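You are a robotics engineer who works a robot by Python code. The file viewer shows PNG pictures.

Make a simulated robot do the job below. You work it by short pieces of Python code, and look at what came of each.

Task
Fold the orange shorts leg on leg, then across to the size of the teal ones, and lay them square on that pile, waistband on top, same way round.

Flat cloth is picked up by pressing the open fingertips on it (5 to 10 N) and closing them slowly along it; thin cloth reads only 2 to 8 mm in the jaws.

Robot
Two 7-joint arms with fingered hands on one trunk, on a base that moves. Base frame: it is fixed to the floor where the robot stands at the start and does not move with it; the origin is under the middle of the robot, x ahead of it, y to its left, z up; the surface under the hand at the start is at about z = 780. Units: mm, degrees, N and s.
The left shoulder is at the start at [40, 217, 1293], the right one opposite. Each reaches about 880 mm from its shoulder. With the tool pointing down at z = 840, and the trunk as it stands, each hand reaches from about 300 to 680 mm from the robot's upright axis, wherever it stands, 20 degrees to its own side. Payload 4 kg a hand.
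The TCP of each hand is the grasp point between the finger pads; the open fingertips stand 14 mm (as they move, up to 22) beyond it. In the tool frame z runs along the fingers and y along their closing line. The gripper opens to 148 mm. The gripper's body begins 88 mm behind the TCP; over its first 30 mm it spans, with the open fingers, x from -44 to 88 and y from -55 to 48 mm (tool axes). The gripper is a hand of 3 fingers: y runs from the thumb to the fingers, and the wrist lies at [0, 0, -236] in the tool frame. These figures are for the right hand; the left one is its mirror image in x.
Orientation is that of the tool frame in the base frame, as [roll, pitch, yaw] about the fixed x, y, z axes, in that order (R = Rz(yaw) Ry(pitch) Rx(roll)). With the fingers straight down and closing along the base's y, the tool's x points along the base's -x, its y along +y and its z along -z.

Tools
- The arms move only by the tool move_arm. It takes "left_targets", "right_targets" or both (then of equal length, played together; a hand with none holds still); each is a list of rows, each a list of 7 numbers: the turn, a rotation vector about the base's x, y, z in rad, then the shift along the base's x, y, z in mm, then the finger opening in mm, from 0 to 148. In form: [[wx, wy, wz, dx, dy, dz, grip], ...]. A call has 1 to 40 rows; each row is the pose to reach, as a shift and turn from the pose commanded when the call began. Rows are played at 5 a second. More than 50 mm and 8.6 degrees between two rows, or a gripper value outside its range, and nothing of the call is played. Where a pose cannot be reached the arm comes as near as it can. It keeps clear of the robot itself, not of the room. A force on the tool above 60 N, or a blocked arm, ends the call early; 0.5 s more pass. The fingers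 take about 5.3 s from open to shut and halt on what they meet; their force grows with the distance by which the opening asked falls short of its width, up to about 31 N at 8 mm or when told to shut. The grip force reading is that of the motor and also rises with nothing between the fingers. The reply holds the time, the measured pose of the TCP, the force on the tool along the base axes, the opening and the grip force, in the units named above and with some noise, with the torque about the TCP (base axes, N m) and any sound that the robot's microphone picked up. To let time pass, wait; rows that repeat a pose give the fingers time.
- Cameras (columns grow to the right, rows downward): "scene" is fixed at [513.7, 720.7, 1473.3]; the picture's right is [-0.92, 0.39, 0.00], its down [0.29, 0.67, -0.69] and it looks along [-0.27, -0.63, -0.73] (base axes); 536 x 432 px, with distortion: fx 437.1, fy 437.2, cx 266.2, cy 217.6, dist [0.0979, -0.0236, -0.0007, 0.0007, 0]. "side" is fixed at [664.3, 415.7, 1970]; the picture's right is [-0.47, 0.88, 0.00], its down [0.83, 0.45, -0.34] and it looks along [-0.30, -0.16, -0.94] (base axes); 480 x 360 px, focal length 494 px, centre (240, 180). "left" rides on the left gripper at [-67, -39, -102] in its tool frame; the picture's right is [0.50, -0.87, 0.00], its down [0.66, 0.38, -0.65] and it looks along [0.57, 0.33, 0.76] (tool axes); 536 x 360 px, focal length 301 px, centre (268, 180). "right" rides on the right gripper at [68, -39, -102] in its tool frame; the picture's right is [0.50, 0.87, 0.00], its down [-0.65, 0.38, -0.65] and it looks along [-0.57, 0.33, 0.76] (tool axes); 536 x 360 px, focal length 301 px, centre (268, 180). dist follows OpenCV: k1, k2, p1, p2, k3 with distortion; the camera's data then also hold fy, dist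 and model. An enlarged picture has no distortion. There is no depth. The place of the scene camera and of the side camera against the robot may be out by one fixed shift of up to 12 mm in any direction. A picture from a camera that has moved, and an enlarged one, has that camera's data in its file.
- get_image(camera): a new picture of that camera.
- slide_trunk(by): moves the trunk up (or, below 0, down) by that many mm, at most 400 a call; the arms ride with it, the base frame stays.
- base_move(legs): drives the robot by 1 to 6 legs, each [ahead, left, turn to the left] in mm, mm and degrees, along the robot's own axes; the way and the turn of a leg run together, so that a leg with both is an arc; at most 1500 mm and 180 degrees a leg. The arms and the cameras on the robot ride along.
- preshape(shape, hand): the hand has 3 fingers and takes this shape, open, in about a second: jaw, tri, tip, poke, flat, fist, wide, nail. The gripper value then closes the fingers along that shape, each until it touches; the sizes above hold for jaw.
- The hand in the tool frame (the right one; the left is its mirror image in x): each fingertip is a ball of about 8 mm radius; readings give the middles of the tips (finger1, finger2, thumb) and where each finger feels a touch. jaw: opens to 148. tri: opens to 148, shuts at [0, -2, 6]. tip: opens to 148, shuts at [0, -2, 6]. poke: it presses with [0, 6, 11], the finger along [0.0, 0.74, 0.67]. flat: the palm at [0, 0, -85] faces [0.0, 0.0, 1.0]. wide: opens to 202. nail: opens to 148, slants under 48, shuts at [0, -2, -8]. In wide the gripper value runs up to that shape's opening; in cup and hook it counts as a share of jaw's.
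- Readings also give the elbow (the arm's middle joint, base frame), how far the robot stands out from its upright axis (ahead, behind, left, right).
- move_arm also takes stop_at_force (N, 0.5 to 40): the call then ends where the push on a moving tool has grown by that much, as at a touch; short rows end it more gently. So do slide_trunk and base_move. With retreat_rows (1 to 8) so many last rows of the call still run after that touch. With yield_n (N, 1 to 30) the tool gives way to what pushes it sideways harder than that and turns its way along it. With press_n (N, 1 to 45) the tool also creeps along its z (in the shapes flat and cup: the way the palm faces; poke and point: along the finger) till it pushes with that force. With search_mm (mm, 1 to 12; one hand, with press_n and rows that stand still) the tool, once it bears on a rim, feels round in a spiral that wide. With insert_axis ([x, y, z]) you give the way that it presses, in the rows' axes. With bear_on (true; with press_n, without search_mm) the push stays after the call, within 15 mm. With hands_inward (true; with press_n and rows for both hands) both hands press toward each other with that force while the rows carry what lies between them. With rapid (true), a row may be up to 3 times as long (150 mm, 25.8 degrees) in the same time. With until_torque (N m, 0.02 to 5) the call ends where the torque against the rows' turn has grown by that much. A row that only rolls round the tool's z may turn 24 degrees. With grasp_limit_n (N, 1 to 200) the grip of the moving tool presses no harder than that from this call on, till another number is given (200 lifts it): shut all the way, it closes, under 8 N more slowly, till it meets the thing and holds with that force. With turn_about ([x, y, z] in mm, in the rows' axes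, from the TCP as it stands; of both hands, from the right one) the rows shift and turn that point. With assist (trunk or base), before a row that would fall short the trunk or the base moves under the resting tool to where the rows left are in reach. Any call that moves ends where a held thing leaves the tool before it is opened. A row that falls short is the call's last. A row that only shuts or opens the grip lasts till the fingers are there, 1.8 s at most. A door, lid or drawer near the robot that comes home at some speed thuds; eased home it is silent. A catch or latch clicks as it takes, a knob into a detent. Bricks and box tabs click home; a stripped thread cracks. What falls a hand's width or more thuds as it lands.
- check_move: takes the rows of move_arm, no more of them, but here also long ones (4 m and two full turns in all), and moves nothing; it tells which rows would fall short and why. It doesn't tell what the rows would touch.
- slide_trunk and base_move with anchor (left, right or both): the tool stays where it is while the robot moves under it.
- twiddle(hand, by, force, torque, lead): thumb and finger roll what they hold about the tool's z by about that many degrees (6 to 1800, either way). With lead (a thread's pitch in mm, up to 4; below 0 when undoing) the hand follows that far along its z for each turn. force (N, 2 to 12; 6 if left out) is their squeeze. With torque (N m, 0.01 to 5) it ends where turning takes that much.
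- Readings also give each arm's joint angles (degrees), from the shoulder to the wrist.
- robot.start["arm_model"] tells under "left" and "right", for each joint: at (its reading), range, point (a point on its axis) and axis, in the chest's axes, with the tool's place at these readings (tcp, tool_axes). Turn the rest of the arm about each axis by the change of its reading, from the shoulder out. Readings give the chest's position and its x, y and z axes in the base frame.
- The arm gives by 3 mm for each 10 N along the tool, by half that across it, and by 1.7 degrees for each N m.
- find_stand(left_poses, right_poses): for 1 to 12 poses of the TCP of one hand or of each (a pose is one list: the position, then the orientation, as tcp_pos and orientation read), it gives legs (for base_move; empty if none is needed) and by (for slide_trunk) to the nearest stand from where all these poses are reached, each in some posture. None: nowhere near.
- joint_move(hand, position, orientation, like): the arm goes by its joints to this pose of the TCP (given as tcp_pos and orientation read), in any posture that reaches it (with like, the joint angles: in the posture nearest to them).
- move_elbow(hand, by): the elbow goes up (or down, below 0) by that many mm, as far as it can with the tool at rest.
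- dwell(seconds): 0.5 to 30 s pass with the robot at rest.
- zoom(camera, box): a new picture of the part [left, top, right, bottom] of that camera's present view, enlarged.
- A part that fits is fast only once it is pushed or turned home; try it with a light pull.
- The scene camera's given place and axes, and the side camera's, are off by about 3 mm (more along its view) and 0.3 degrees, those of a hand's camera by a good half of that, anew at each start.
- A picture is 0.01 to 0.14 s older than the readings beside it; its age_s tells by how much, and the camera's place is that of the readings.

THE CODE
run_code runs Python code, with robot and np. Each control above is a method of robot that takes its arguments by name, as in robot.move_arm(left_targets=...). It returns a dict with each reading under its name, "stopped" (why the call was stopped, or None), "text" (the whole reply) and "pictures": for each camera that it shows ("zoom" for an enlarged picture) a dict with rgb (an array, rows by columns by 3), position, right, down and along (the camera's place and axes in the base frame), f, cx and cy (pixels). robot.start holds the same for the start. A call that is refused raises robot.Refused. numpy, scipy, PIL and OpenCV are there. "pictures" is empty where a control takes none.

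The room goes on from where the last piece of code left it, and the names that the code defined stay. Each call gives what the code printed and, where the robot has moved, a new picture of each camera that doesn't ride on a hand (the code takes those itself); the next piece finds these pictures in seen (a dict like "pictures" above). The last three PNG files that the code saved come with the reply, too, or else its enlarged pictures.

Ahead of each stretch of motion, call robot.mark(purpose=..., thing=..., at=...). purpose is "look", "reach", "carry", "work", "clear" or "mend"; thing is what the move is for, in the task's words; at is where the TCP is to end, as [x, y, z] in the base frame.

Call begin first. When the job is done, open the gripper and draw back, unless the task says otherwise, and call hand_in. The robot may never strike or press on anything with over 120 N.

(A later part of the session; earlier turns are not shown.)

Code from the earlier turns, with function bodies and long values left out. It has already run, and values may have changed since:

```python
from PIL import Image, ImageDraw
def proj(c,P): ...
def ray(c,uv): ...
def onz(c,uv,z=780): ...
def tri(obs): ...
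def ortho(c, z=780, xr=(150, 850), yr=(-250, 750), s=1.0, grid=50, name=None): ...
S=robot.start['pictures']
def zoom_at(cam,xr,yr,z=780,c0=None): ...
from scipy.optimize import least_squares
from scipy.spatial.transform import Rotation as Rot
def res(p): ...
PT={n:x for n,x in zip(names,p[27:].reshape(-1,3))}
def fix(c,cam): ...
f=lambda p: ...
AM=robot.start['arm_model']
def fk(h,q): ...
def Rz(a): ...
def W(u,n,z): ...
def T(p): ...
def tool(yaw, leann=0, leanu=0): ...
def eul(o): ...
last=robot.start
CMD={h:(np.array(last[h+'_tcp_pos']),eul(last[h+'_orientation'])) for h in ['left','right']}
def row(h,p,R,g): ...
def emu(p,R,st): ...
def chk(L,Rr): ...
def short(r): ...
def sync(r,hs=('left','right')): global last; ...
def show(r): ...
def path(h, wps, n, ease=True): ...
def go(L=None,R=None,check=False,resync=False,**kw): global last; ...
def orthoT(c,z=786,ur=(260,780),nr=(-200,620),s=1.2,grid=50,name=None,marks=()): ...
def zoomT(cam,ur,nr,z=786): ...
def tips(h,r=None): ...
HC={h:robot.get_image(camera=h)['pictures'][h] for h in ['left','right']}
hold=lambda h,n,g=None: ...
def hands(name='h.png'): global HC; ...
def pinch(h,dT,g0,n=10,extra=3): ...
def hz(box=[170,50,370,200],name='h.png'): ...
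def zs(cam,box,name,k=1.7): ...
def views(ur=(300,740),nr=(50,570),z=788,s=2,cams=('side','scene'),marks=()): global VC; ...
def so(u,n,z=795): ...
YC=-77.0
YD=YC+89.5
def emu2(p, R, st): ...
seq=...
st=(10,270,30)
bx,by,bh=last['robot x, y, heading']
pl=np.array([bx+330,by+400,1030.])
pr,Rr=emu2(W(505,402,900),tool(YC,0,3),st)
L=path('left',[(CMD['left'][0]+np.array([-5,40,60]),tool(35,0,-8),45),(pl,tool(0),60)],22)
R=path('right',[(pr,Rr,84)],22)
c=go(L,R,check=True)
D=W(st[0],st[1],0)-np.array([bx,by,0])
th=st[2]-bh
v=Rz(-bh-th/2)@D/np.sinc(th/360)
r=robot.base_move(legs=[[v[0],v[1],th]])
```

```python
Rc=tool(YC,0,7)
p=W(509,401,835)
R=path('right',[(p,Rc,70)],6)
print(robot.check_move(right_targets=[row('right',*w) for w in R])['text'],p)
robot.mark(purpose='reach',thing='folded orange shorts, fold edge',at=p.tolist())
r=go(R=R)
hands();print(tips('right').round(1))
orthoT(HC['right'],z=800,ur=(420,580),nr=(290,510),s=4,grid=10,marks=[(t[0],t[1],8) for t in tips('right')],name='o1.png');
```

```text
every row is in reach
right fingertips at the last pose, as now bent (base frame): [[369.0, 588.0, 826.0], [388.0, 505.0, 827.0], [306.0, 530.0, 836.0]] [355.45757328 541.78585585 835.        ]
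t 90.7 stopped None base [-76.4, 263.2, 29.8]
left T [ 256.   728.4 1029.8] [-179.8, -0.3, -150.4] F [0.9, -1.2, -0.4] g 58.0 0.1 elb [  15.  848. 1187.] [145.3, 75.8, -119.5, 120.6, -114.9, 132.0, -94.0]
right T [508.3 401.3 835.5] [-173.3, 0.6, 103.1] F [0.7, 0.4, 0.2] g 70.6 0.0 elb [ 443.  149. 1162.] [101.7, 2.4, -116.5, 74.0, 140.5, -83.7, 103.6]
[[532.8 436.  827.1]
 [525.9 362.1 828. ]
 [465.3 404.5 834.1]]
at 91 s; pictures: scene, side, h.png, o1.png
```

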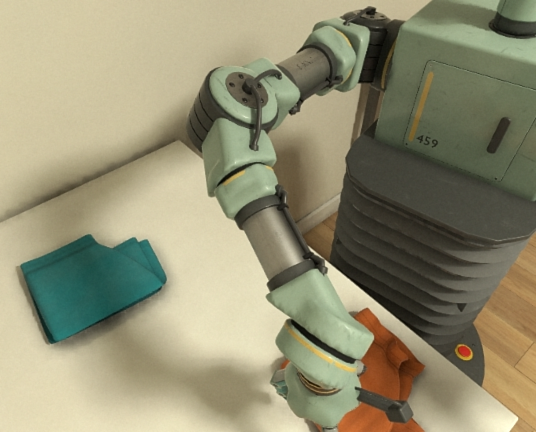

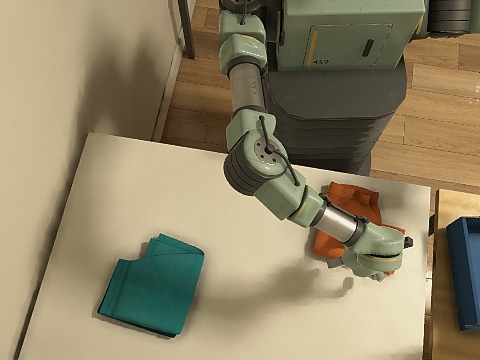

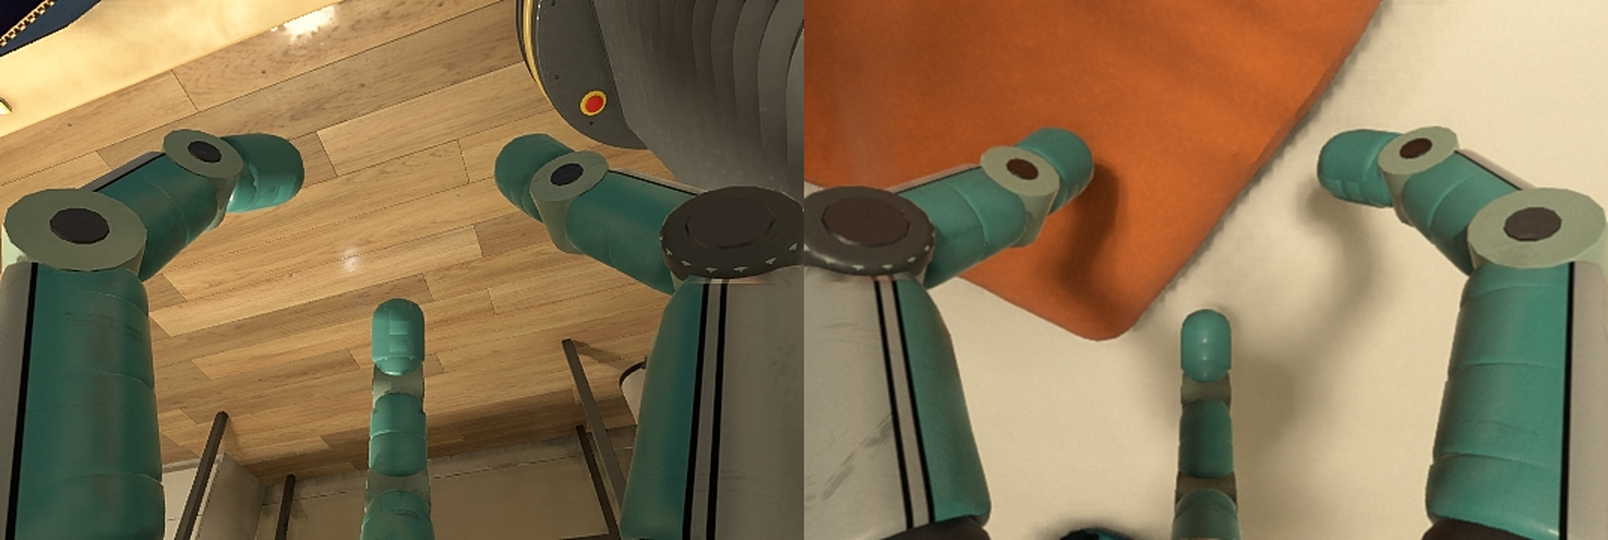

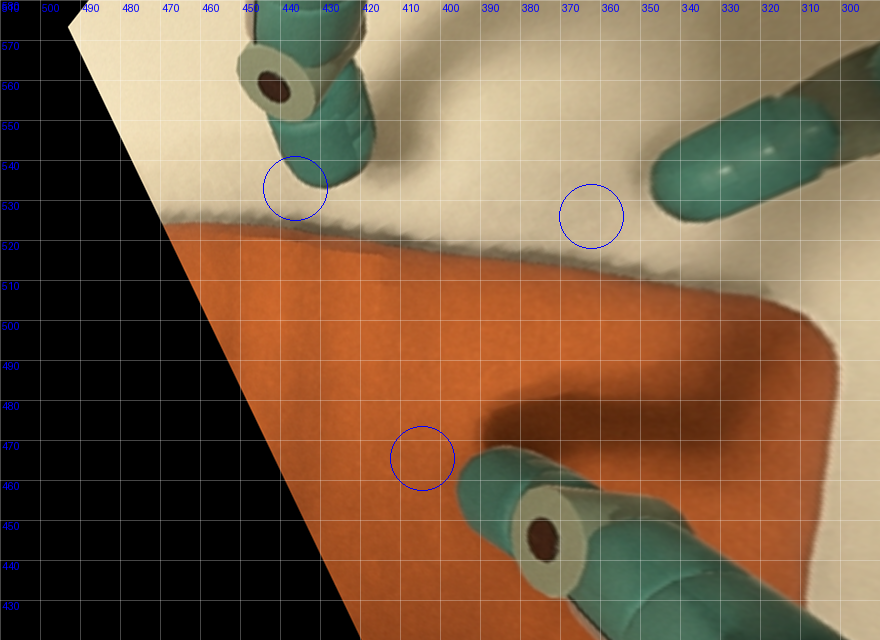

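```python
robot.mark(purpose='work',thing='folded orange shorts, pinch fold edge',at=W(487,403,796).tolist())
go(R=path('right',[(W(510,402,808),Rc,70)],4))
r=go(R=hold('right',8),press_n=8);print(tips('right').round(1));hands('h0.png')
r=go(R=pinch('right',(-23,2.2),70,n=16,extra=2),press_n=8)
print(r['right_fingertips'],tips('right').round(1))
hands();zs('right',[150,20,390,200],'z0.png',2);
```

```text
t 91.8 stopped None base [-76.4, 263.2, 29.8]
left T [ 255.9  728.3 1029.9] [-179.8, -0.3, -150.4] F [0.9, -1.2, -0.3] g 58.0 0.0 elb [  15.  848. 1187.] [145.3, 75.8, -119.5, 120.6, -114.9, 132.0, -94.0]
right T [509.  402.6 808.4] [-173.1, 0.6, 103.1] F [-0.1, -0.1, 1.0] g 70.6 0.0 elb [ 444.  153. 1143.] [98.7, 1.8, -117.1, 72.6, 138.0, -81.9, 102.8]
t 93.6 stopped None base [-76.4, 263.2, 29.7]
left T [ 255.2  728.  1030.2] [-179.8, -0.2, -150.4] F [1.1, -1.0, -0.5] g 58.0 0.2 elb [  15.  848. 1187.] [145.2, 75.8, -119.6, 120.6, -114.9, 131.9, -94.0]
right T [508.3 402.5 797.6] [-173.4, 0.4, 103.0] F [1.9, 0.7, 9.1] g 70.6 0.1 elb [ 446.  153. 1135.] [97.5, 1.8, -117.4, 72.6, 136.2, -80.6, 102.7]
right_touch [[34.4, 25.8, 13.7], [-34.6, 26.0, 15.1], None]
[[533.5 437.6 789.8]
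 [525.8 363.3 790. ]
 [465.2 405.7 796.2]]
t 97.5 stopped None base [-76.4, 263.2, 29.8]
left T [ 255.6  728.2 1030.1] [-179.8, -0.2, -150.4] F [0.5, -0.8, -0.9] g 58.0 0.0 elb [  15.  848. 1187.] [145.2, 75.8, -119.6, 120.6, -114.9, 131.9, -94.0]
right T [485.3 404.5 795.6] [-173.1, 0.5, 103.0] F [3.3, 1.4, 7.3] g 23.9 30.6 elb [ 445.  153. 1141.] [98.4, 2.0, -117.8, 77.9, 134.6, -78.2, 106.4]
[[4.5, -0.5, 0.2], [-4.6, -1.8, 2.7], [0.0, -22.0, 2.4]] [[485.2 409.  795.4]
 [482.8 400.1 793.2]
 [463.3 406.6 795.9]]
at 98 s; pictures: scene, side, h0.png, h.png, z0.png
```

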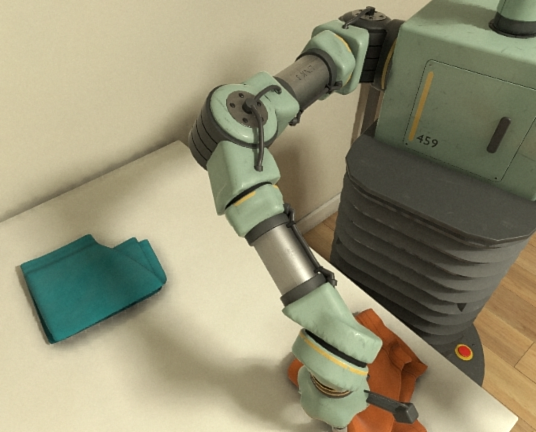

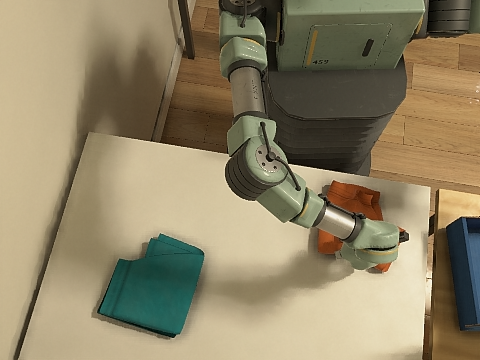

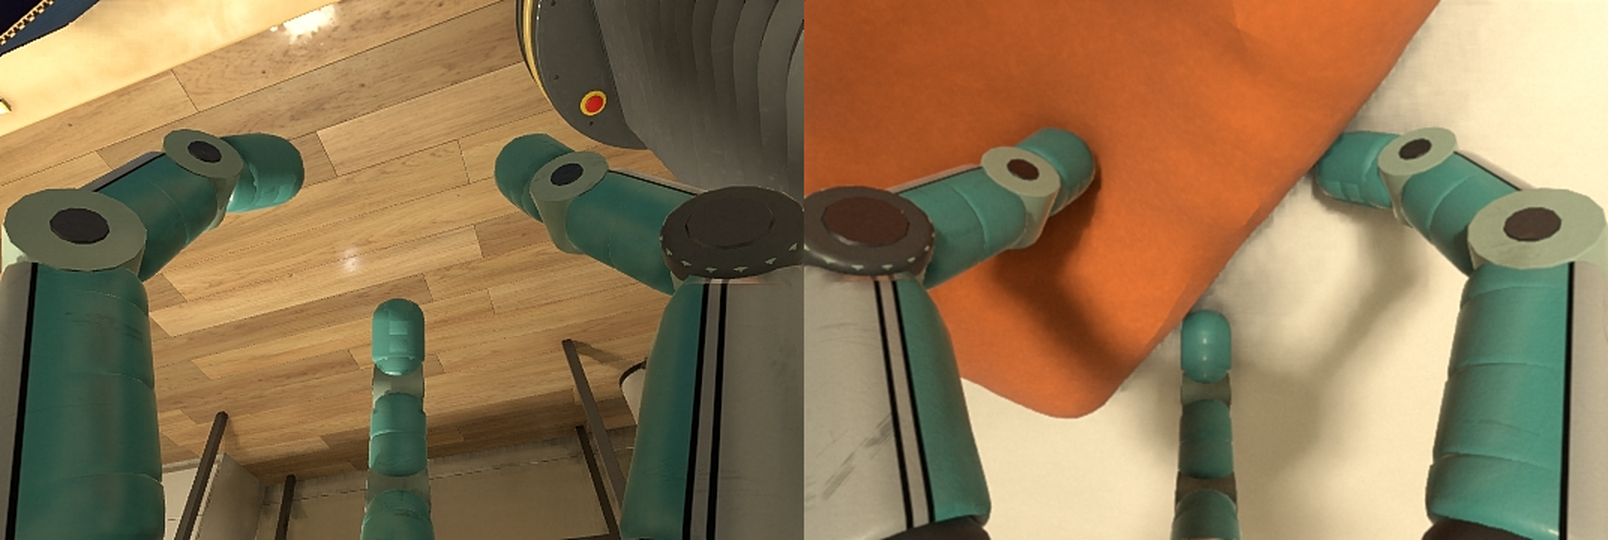

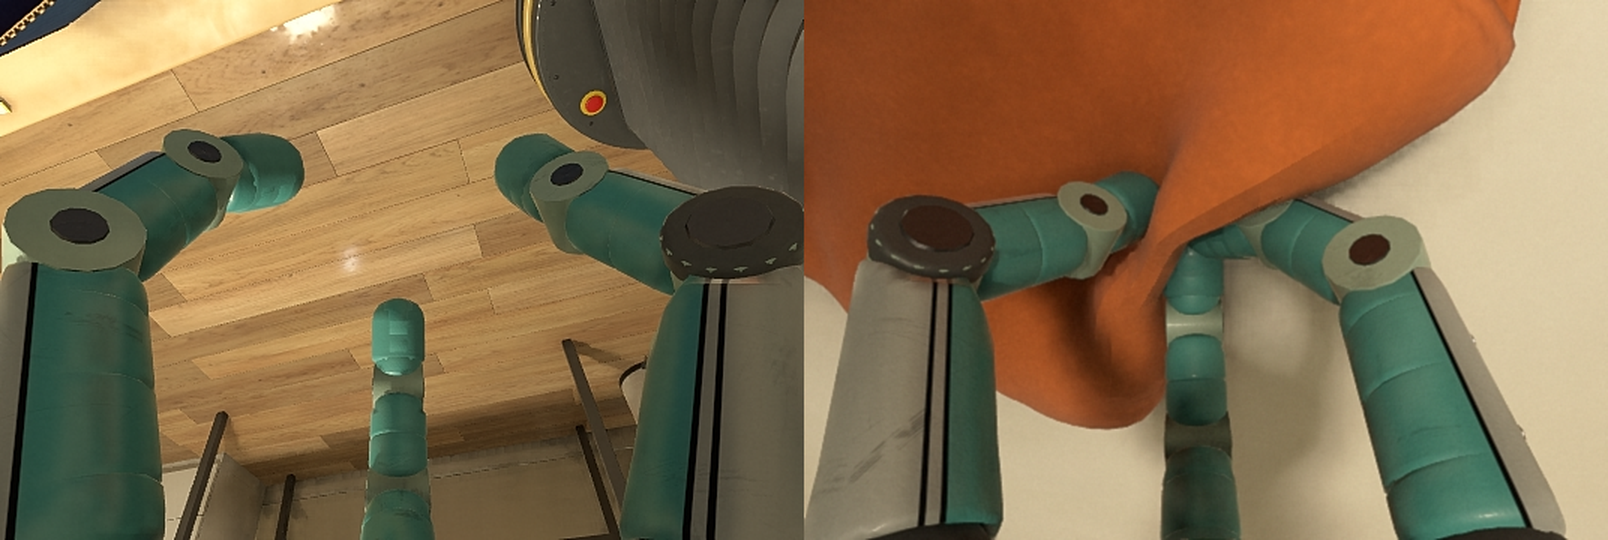

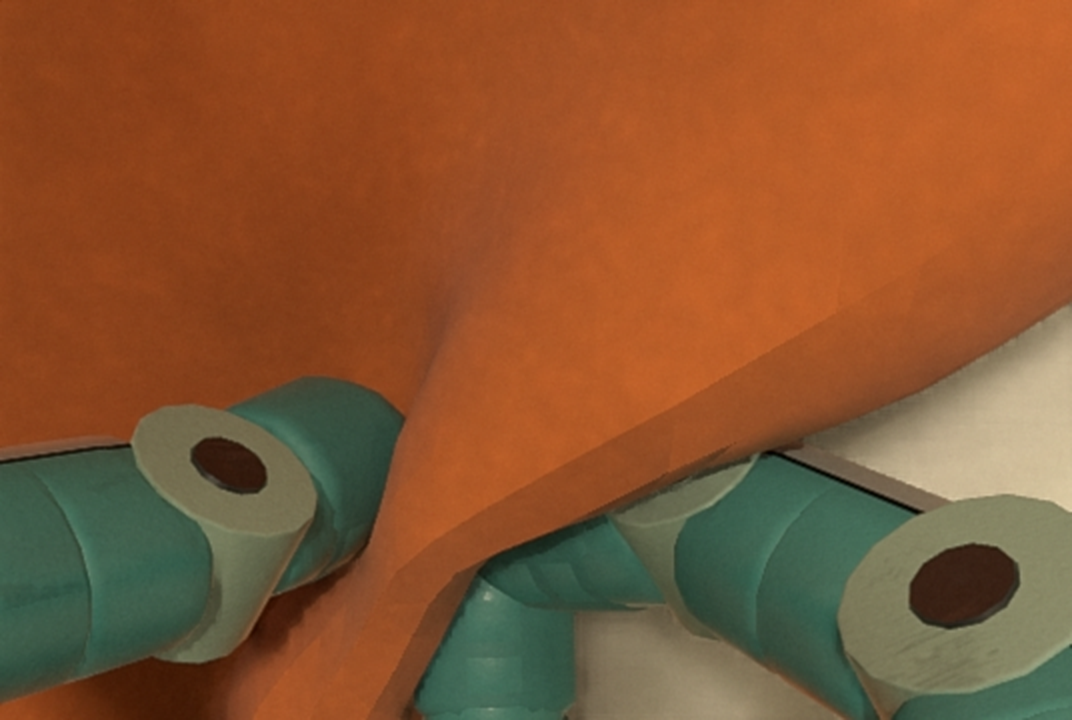

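```python
robot.mark(purpose='carry',thing='folded orange shorts',at=W(470,330,1005).tolist())
R=path('right',[(W(478,405,830),tool(YC,0,10),0),(W(452,407,900),tool(YC,0,12),0),(W(440,400,970),tool(YC,0,12),0),(W(470,330,1005),tool(YC+15,3,11),0)],22)
c=go(R=R,check=True);assert c=='ok',c
r=go(R=R,resync=True);print(r['right_fingertips'])
hands()
uv=proj(fix(S['scene'],'scene'),W(460,330,930));print(uv)
zs('scene',[int(uv[0]-110),int(min(uv[1]-100,240)),int(uv[0]+110),int(min(uv[1]+92,432))],'z0.png',1.8);
```

```text
t 102.4 stopped None base [-76.4, 263.2, 29.8]
left T [ 256.   728.2 1029.9] [-179.8, -0.3, -150.4] F [0.5, -0.7, 0.0] g 58.0 0.0 elb [  15.  848. 1187.] [145.2, 75.9, -119.6, 120.6, -114.9, 131.9, -94.1]
right T [ 469.2  330.3 1001.6] [-168.3, 1.3, 118.1] F [0.3, 0.6, -1.4] g 22.5 31.3 elb [ 425.   75. 1253.] [116.1, 13.5, -106.1, 84.9, 161.0, -108.2, 102.0]
[[4.0, -2.6, 1.9], [-4.6, -1.8, 2.7], [0.6, -22.0, 3.1]]
[314.62617456 317.88420022]
at 103 s; pictures: scene, side, h.png, z0.png
```

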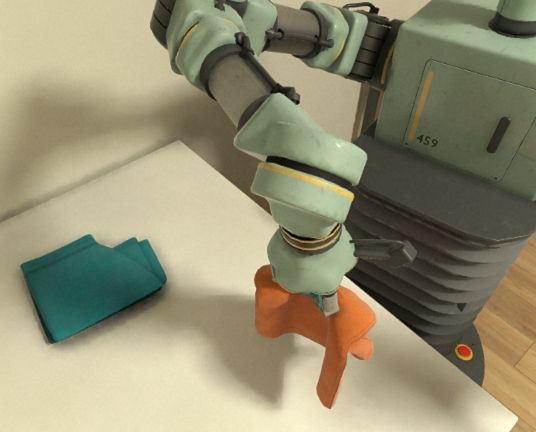

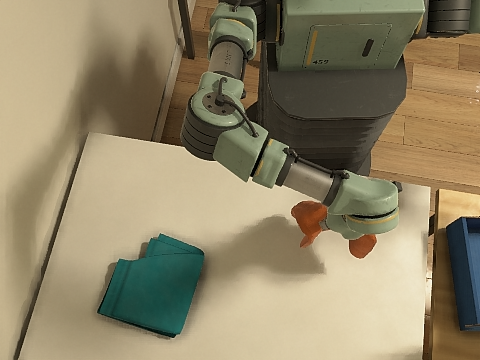

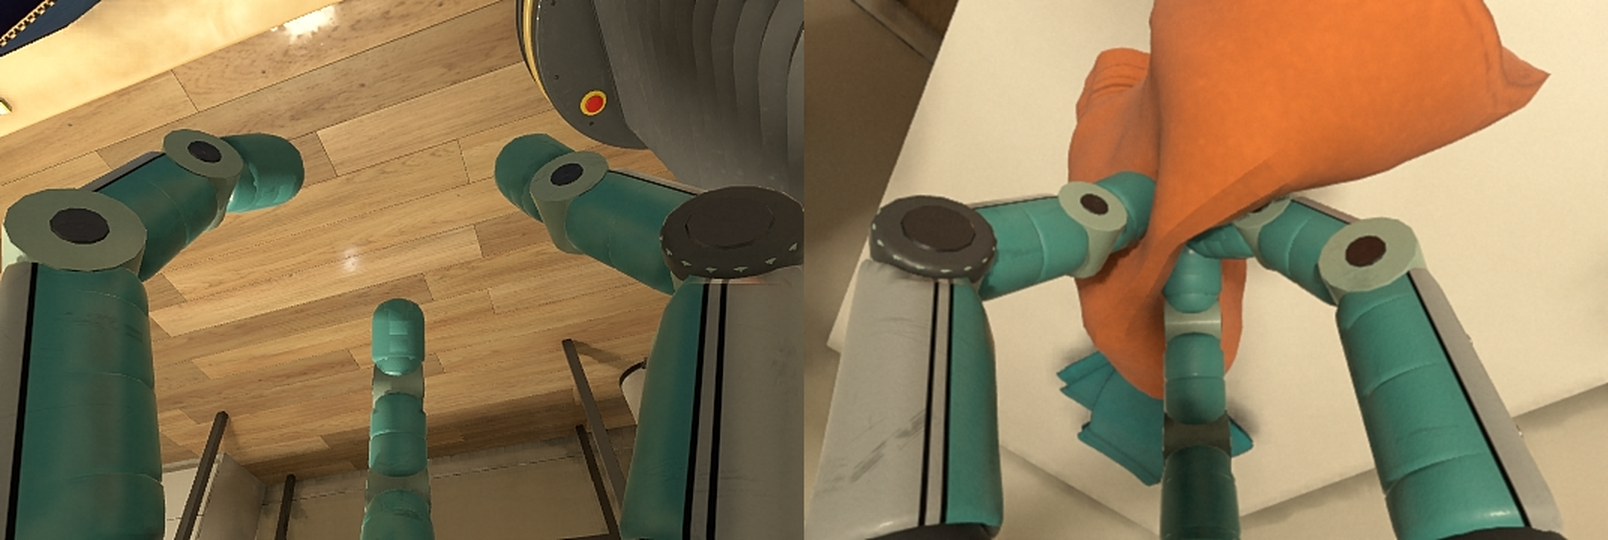

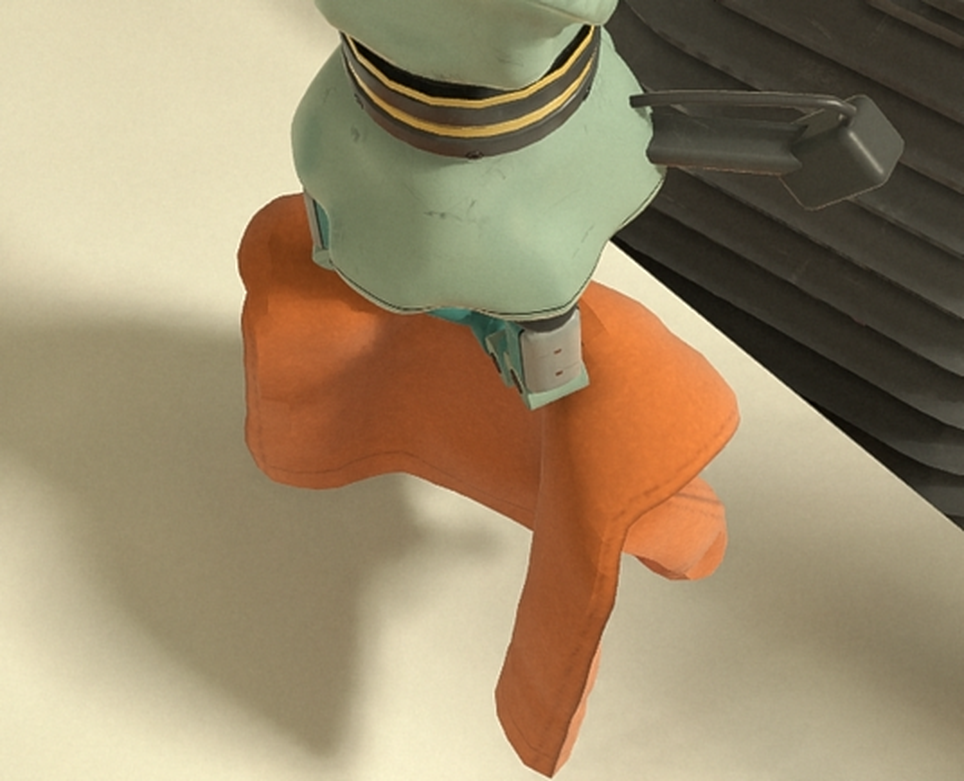

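```python
a=zs('scene',[204,217,424,409],'z0.png',1.8)
b=zs('side',[280,180,400,270],'z1.png',2)
c=robot.get_image(camera='right')['pictures']['right']
for pa,pc in [((550,775),(1549,74)),((625,527),(1500,45))]:
    p,e=tri([(a,np.array(pa)/1.8),(c,(np.array(pc)-[804,0])/1.5)]);print(T(p).round(),np.round(e,1),proj(b,p)*2)
```

```text
[530. 423. 923.] [0.8 0.8] [744.3544815  655.46339996]
[486. 406. 992.] [3.2 3.2] [759.67869774 421.49853103]
at 106 s; pictures: z0.png, z1.png
```

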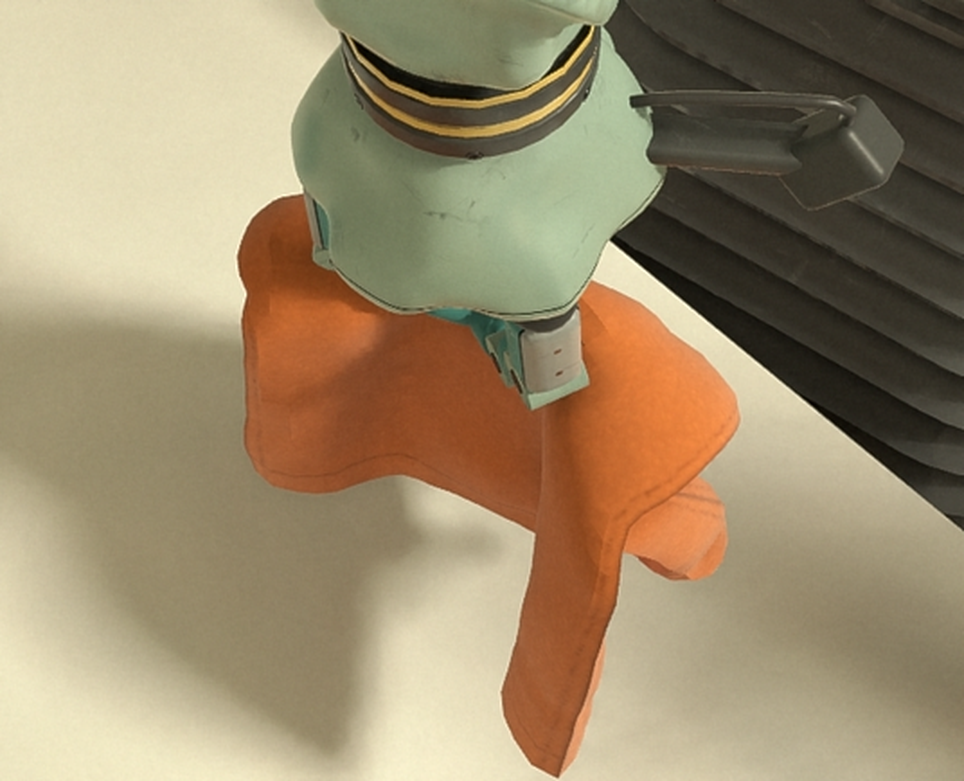

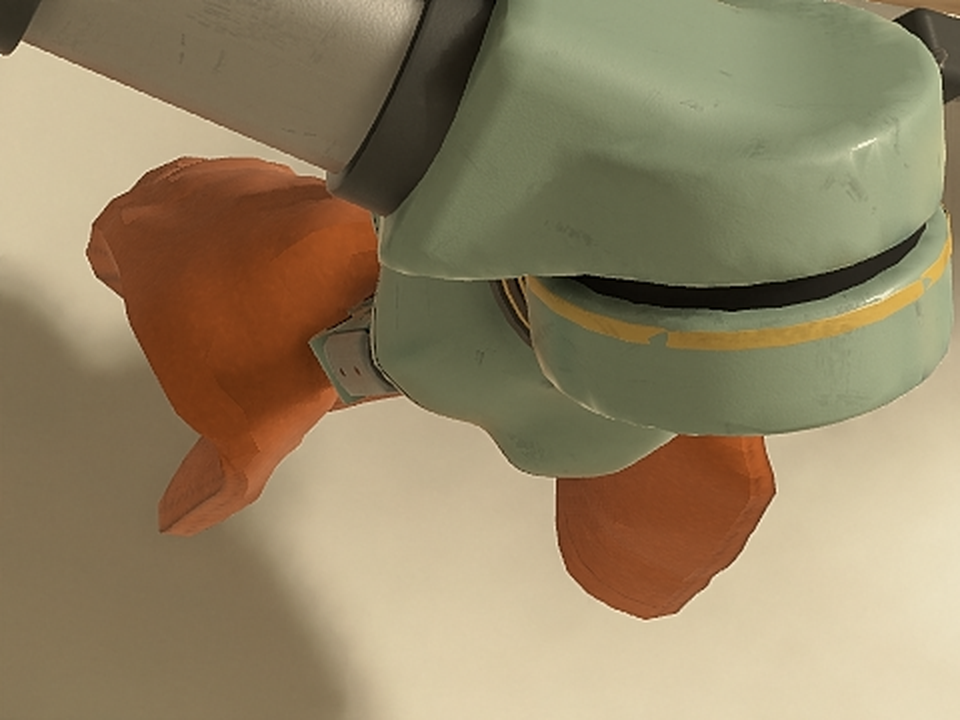

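```python
p,e=tri([(a,np.array((558,775))/1.8),(b,np.array((650,617))/2)]);print(T(p).round(),np.round(e,1))
p,e=tri([(a,np.array((262,478))/1.8),(b,np.array((165,530))/2)]);print(T(p).round(),np.round(e,1))
E=np.array([np.cos(np.radians(84)),np.sin(np.radians(84))]);F=np.array([E[1],-E[0]])
P0=np.array([640.6,13.9])
def lay(s,z,ln,lat=0,dy=0,g=0):
    q=P0+E*s+F*lat;return (W(q[0],q[1],z),tool(YD+dy,ln*E[1],ln*E[0]),g)
for ln in [40,50,60]:
    seq=[(W(560,100,1010),tool(YC+55,22,12),0),lay(-170,1000,ln),lay(-130,930,ln),lay(-60,880,ln),lay(0,820,ln),lay(70,825,ln),lay(110,900,ln-20)]
    r=robot.check_move(right_targets=[row('right',*w) for w in seq]);print(ln,[v for k,v in r.items() if 'short' in k])
```

```text
[505. 412. 854.] [2.1 2.1]
[510. 272. 869.] [0.6 0.6]
40 ['row 1, 2 (row 1: joint 5 at its end (1 is at the shoulder); short by 182.0 mm and 31.0 degrees; another posture of the arm reaches the last pose; with assist the robot looks for a place from which the rows are in reach)']
50 ['row 1, 2, 3 (row 1: joint 5 at its end (1 is at the shoulder); short by 182.0 mm and 31.0 degrees; another posture of the arm reaches the last pose; with assist the robot looks for a place from which the rows are in reach)']
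60 ['row 1, 2, 3 (row 1: joint 5 at its end (1 is at the shoulder); short by 182.0 mm and 31.0 degrees; another posture of the arm reaches the last pose; with assist the robot looks for a place from which the rows are in reach)']
at 106 s; pictures: scene, side
```

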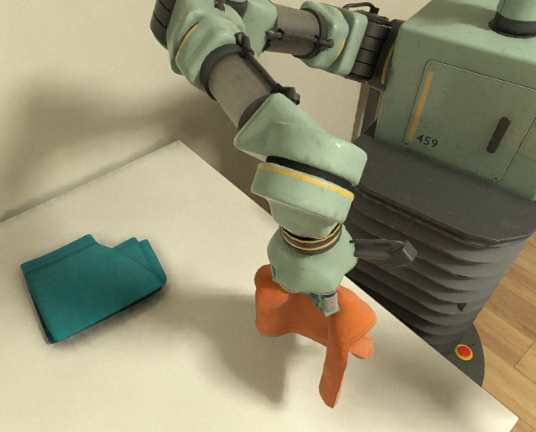

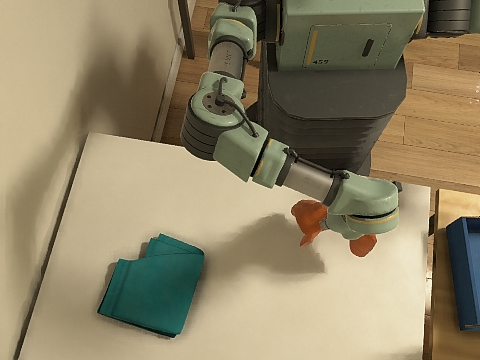

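```python
def ik_all(h,p,R,dz=0,base=None,q0=None,elz=None):
    cp=np.array(last['chest position'])+[0,0,dz];ca=np.array(last['chest axes']).T
    if base is not None:
        cp=np.r_[W(base[0],base[1],0)[:2],cp[2]];ca=Rz(base[2])
    pc=ca.T@(p-cp);Rc_=ca.T@R;rg=np.array(AM[h]['range'])
    def f(q):
        x,Rr,pts,_=fk(h,q)
        return np.r_[x-pc,200*Rot.from_matrix(Rr@Rc_.T).as_rotvec(),0.2*(pts[3][2]-elz)]
    s=least_squares(f,q0,xtol=1e-6);return s.x,np.abs(s.fun[:6]).max(),s.fun[6]/0.2
q0=np.array(last['right_joint angles'])
for nm,w in [('mid',(W(560,100,1005),tool(YC+55,12,8),0)),('start30',lay(-170,985,30)),('start50',lay(-170,985,50)),('mid50',lay(-90,900,50)),('end50',lay(0,820,50))]:
    for dz in [0,100]:
        out=[]
        for elz in [-120,-40,40,120,200]:
            q,e,de=ik_all('right',w[0],w[1],dz,q0=q0,elz=elz)
            out.append('%d:[%s]%s'%(elz+de,' '.join('%d'%v for v in q[[1,2,3,4,5]]),'' if e<1 else '!'))
        print(nm,dz,*out)
```

```text
mid 0 43:[37 -77 84 184 -179]! 49:[37 -78 83 185 -179]! 54:[36 -80 83 186 -179] 120:[35 -106 82 158 -133] 199:[26 -138 82 160 -104]
mid 100 -42:[37 -66 88 171 -179]! -37:[36 -68 87 172 -179] 39:[38 -97 87 143 -128] 120:[32 -127 87 144 -100] 199:[15 -161 87 161 -72]
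start30 0 12:[52 -74 72 147 -179]! 18:[51 -76 71 148 -179]! 40:[52 -88 71 177 -202] 119:[46 -131 70 130 -119] 199:[26 -177 70 149 -82]
start30 100 -78:[49 -51 73 130 -179]! -39:[52 -70 73 172 -209] 40:[51 -114 73 117 -118] 119:[39 -155 73 128 -87] 161:[18 -191 74 155 -58]!
start50 0 34:[46 -98 73 145 -179]! 39:[46 -100 73 146 -179]! 43:[46 -102 73 148 -179] 120:[38 -138 73 217 -232] 187:[12 -189 73 146 -79]
start50 100 -55:[46 -78 72 130 -179]! -39:[46 -85 72 149 -193] 39:[42 -125 72 116 -127] 119:[21 -174 72 132 -83] 131:[14 -187 74 139 -71]!
mid50 0 -18:[37 -94 69 144 -179]! -13:[37 -95 70 146 -179]! 39:[34 -120 70 201 -221] 119:[16 -166 70 138 -95] 135:[6 -183 72 148 -79]!
mid50 100 -119:[33 -70 63 120 -179] -39:[32 -111 63 113 -132] 39:[17 -161 63 131 -92] 58:[7 -181 66 144 -74]! 66:[7 -182 68 142 -72]!
end50 0 -86:[22 -83 55 134 -179]! -39:[21 -107 56 189 -216] 39:[6 -162 56 144 -98] 56:[-1 -179 59 155 -85]! 66:[-1 -179 62 153 -82]!
end50 100 -119:[15 -98 39 185 -229] -51:[-1 -180 41 156 -87] -34:[-1 -180 46 153 -82]! -21:[-1 -180 51 151 -79]! -10:[-1 -180 54 150 -76]!
at 106 s; pictures: none, as the robot has not moved
```

```python
def test(seq):
    r=robot.check_move(right_targets=[row('right',*w) for w in seq]);return [v for k,v in r.items() if 'short' in k]
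for l0,l1,l2 in [(20,35,45),(30,45,50),(40,50,55)]:
  for zmid in [1000]:
    A=path('right',[(W(560,100,zmid),tool(YC+55,0,2),0),lay(-175,985,l0)],26)
    B=[lay(s,z,l) for s,z,l in zip(np.linspace(-165,0,11),np.linspace(965,820,11),np.r_[np.linspace(l0+4,l1,4),np.linspace(l1,l2,7)])]+[lay(35,820,l2),lay(70,830,l2-5),lay(100,880,l2-20)]
    print(l0,l1,l2,test(A+B))
```

```text
20 35 45 []
30 45 50 []
40 50 55 []
at 106 s; pictures: scene, side
```

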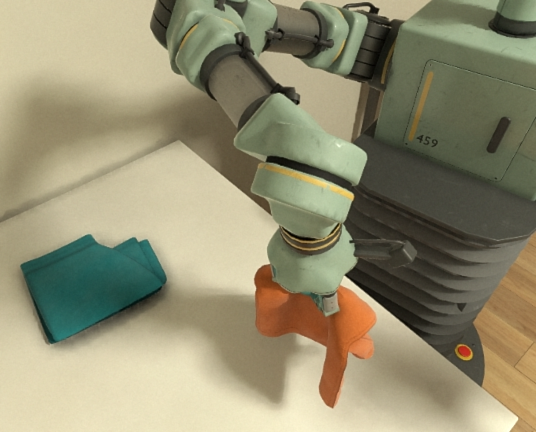

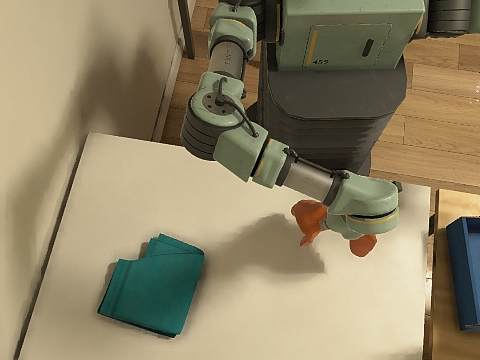

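```python
A=path('right',[(W(560,100,1005),tool(YC+55,2,2),0),lay(-165,997,45)],30)
print(test(A));assert not test(A)
robot.mark(purpose='carry',thing='folded orange shorts',at=lay(-165,997,45)[0].tolist())
r=go(R=A);print(r['right_fingertips'])
hands()
a=zs('scene',[0,110,220,360],'z0.png',1.9)
b=zs('side',[50,200,230,350],'z1.png',2)
```

```text
[]
t 112.8 stopped None base [-76.4, 263.2, 29.8]
left T [ 256.1  727.5 1030.2] [-179.8, -0.3, -150.4] F [0.3, -0.8, -0.7] g 58.0 0.1 elb [  14.  848. 1186.] [145.3, 75.9, -119.7, 120.5, -115.0, 132.1, -94.3]
right T [ 623.8 -150.9  997.5] [-135.3, -0.3, -167.4] F [-0.6, 1.4, -2.4] g 20.0 31.0 elb [ 393. -121. 1189.] [111.8, 45.8, -117.3, 73.7, 131.4, -146.5, 4.2]
[[2.6, -1.8, 2.0], [-6.4, -2.3, 2.5], [0.2, -20.6, 2.7]]
at 114 s; pictures: scene, side, h.png, z0.png, z1.png
```

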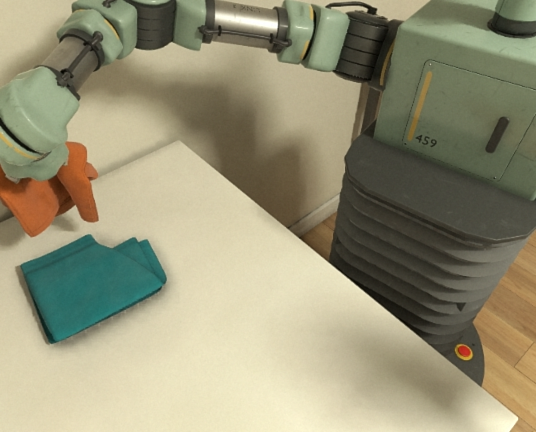

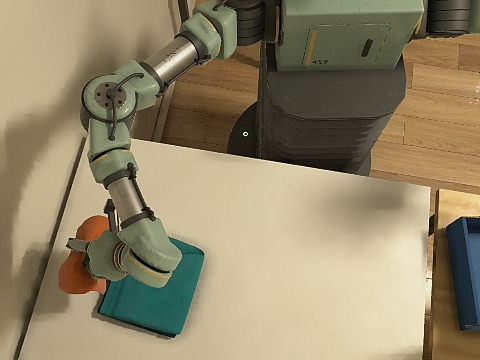

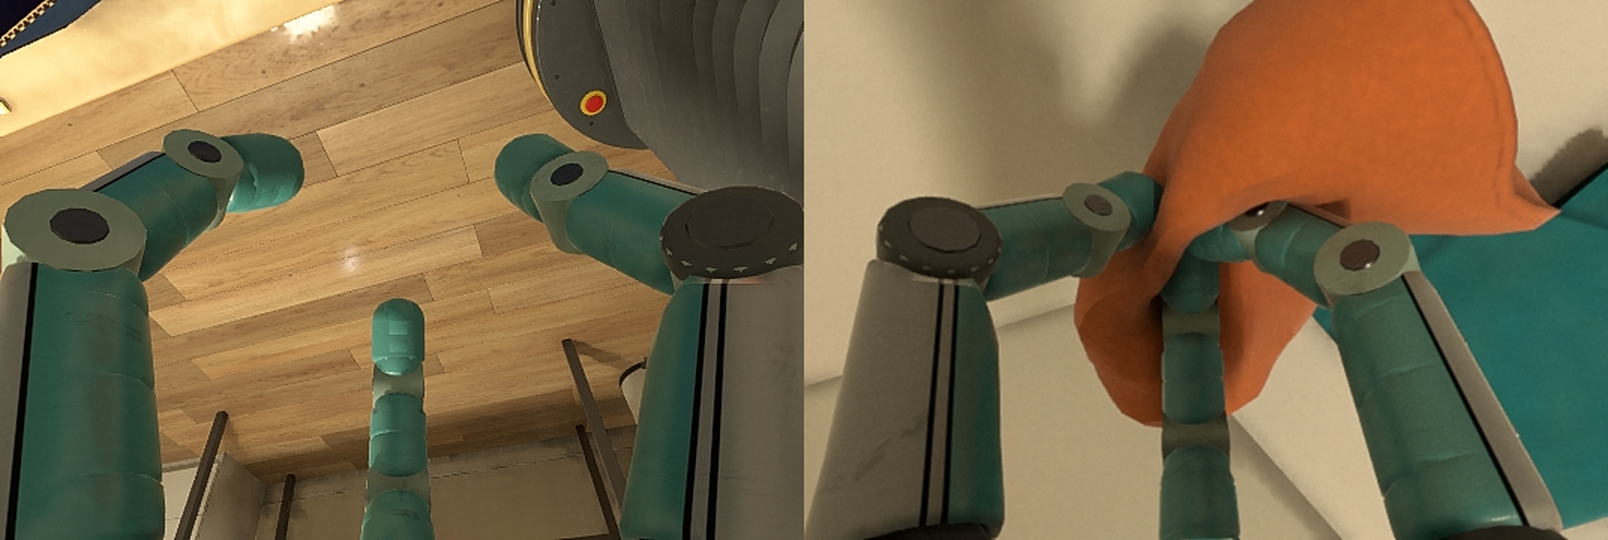

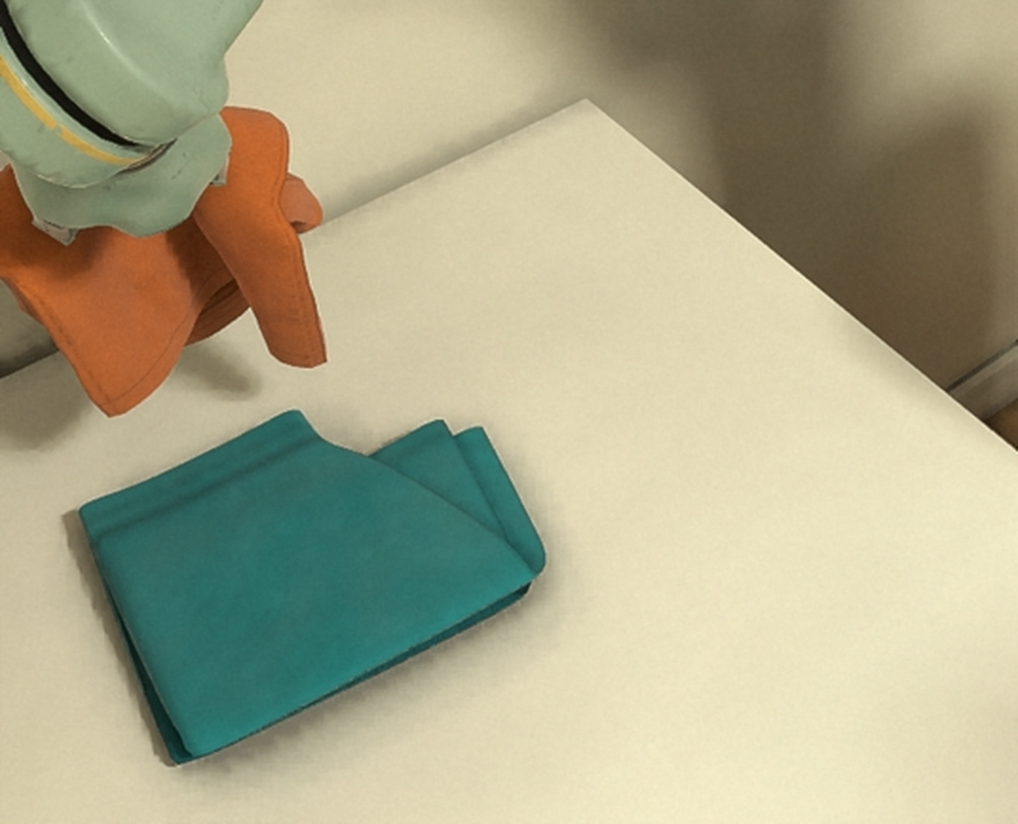

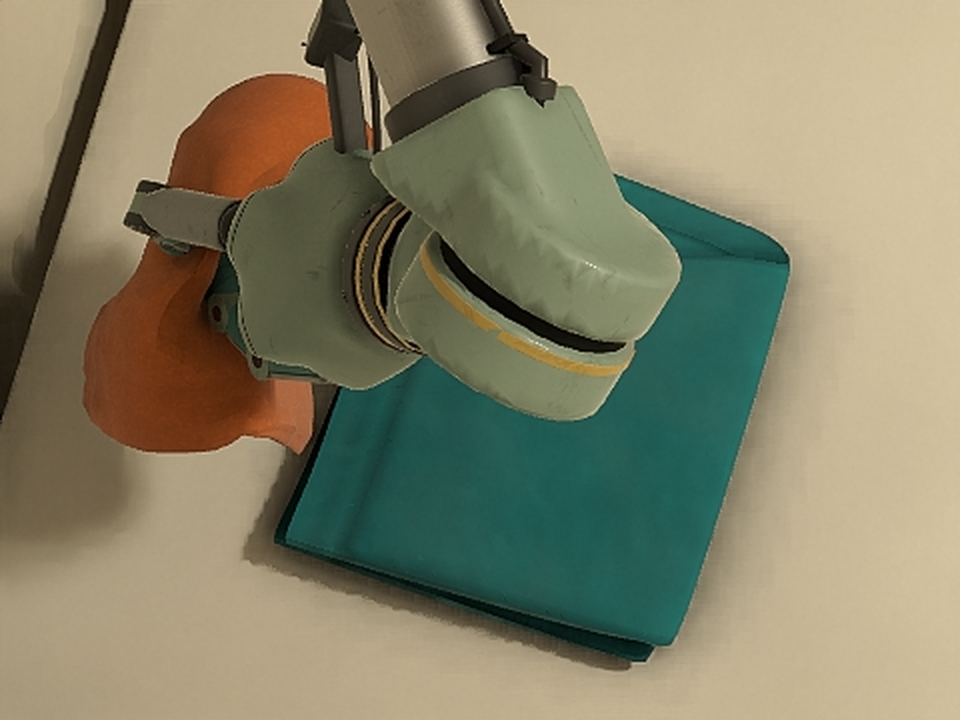

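```python
c=HC['right']
def loc(p):
    q=T(p);d=q[:2]-P0;return np.array([d@E,d@F,q[2]]).round()
print('tcp',loc(last['right_tcp_pos']))
p,e=tri([(a,np.array((112,416))/1.9),(b,np.array((303,455))/2)]);print('inner',loc(p),np.round(e,1))
p,e=tri([(a,np.array((325,362))/1.9),(c,(np.array((1560,210))-[804,0])/1.5)]);print('outer',loc(p),np.round(e,1))
for uv in [(320,215),(200,342)]:
    d=ray(a,np.array(uv)/1.9)
    print(uv,[loc(a['position']+d*(z-a['position'][2])/d[2]) for z in (830,860,890)])
for k in ['tWfar','tWnear','tFfar','tFnear','tHem1','tHem2']: print(k,loc(PT[k]))
```

```text
tcp [-166.    1.  998.]
inner [-145.   62.  872.] [1.6 1.6]
outer [-108.  -50.  880.] [2.5 2.5]
(320, 215) [array([-290., -100.,  830.]), array([-252.,  -94.,  860.]), array([-215.,  -88.,  890.])]
(200, 342) [array([-221.,    2.,  830.]), array([-186.,    3.,  860.]), array([-152.,    4.,  890.])]
tWfar [-159.   99.  806.]
tWnear [-158.  -30.  805.]
tFfar [ 30.  97. 805.]
tFnear [ 31. -91. 805.]
tHem1 [-103.  -96.  803.]
tHem2 [ -87. -114.  800.]
at 114 s; pictures: none, as the robot has not moved
```

```python
a=zs('scene',[0,125,130,255],'z0.png',1.9)
c=robot.get_image(camera='right')['pictures']['right'];Image.fromarray(c['rgb']).resize((1072,720),Image.LANCZOS).save('z1.png')
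lc=robot.get_image(camera='left')
print(lc['time'],lc.get('right_opening'),lc.get('right_fingertips'))
```

```text
Traceback (most recent call last):
  File "code51", line 5, in <module>
    print(lc['time'],lc.get('right_opening'),lc.get('right_fingertips'))
          ~~^^^^^^^^
KeyError: 'time'
at 115 s; pictures: z0.png, z1.png
```

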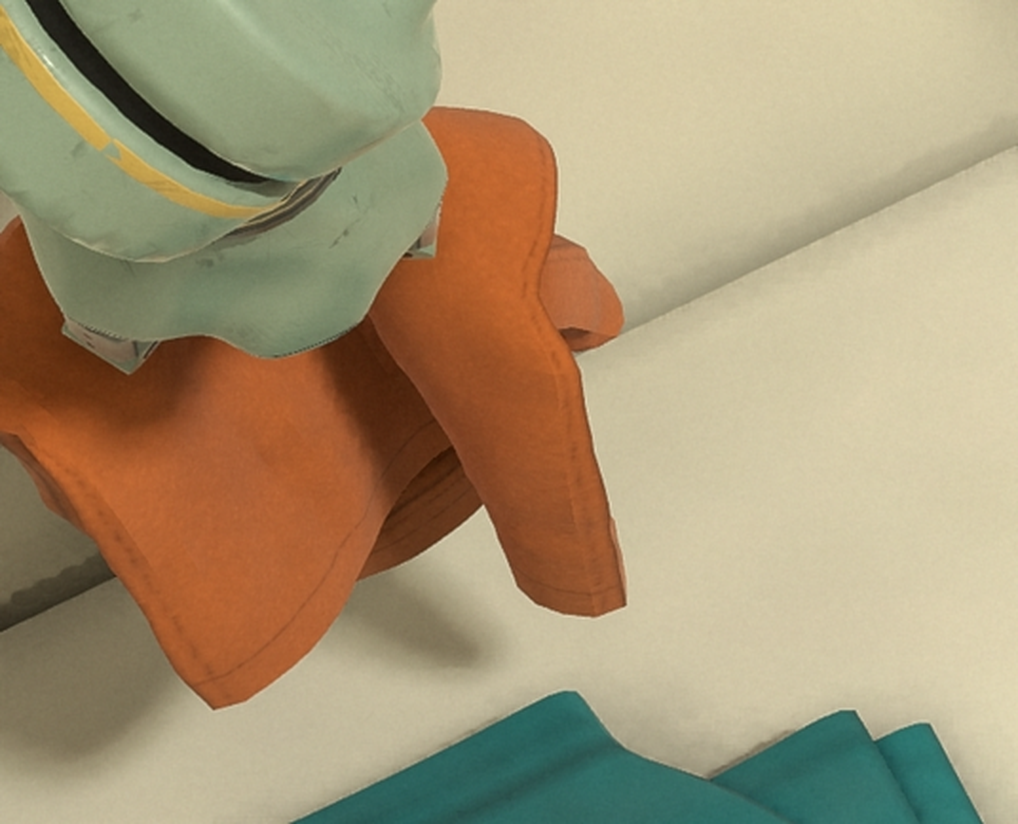

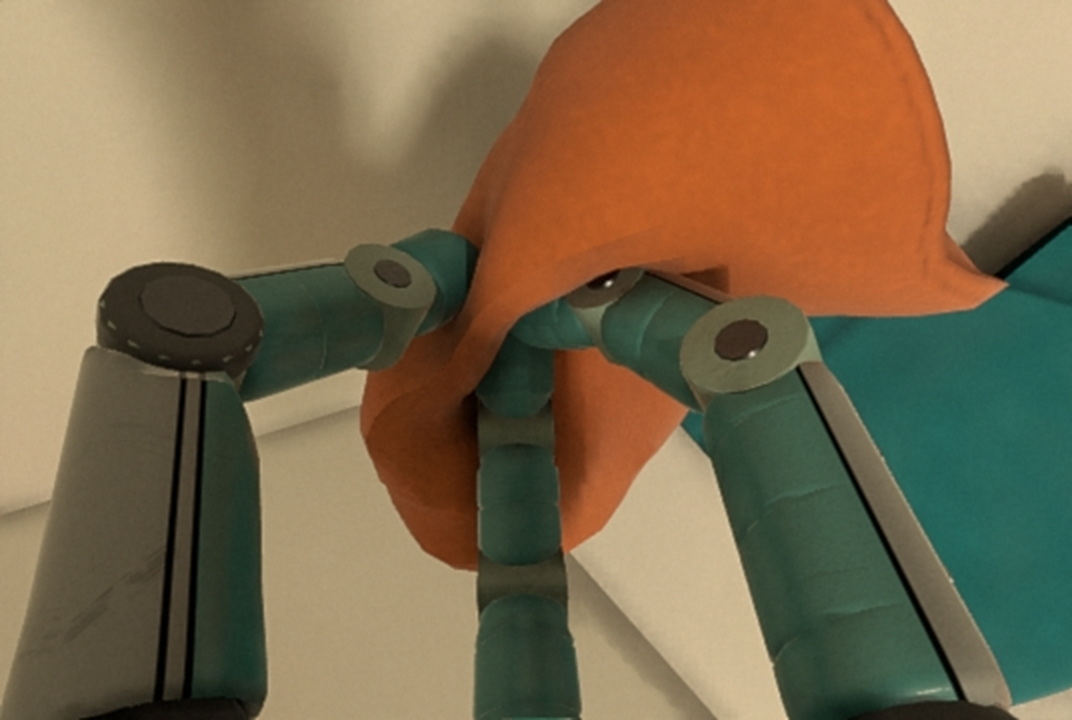

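```python
A=path('right',[lay(-184,955,48,-14),lay(-184,918,50,-22),lay(-150,911,51,-20),lay(-95,906,52,-13)],22)
print(test(A));assert not test(A)
robot.mark(purpose='carry',thing='folded orange shorts onto the teal pile',at=lay(-95,906,52,-13)[0].tolist())
r=go(R=A);print(r['right_fingertips'])
hands()
a=zs('scene',[0,170,190,360],'z0.png',1.9)
b=zs('side',[50,200,230,350],'z1.png',2)
```

```text
[]
t 120.0 stopped None base [-76.4, 263.2, 29.8]
left T [ 255.9  727.7 1030.1] [-179.8, -0.3, -150.4] F [0.2, -1.1, -0.6] g 58.0 0.0 elb [  14.  848. 1187.] [145.2, 76.0, -119.7, 120.6, -115.0, 131.9, -94.2]
right T [617.5 -80.1 906.3] [-128.5, -0.1, -167.4] F [0.1, -0.3, -2.9] g 20.0 30.6 elb [ 430.  -65. 1150.] [101.9, 36.3, -122.2, 76.5, 130.4, -141.9, 17.5]
[[2.7, -1.4, 2.2], [-6.4, -2.3, 2.5], [0.2, -20.6, 2.7]]
at 120 s; pictures: scene, side, h.png, z0.png, z1.png
```

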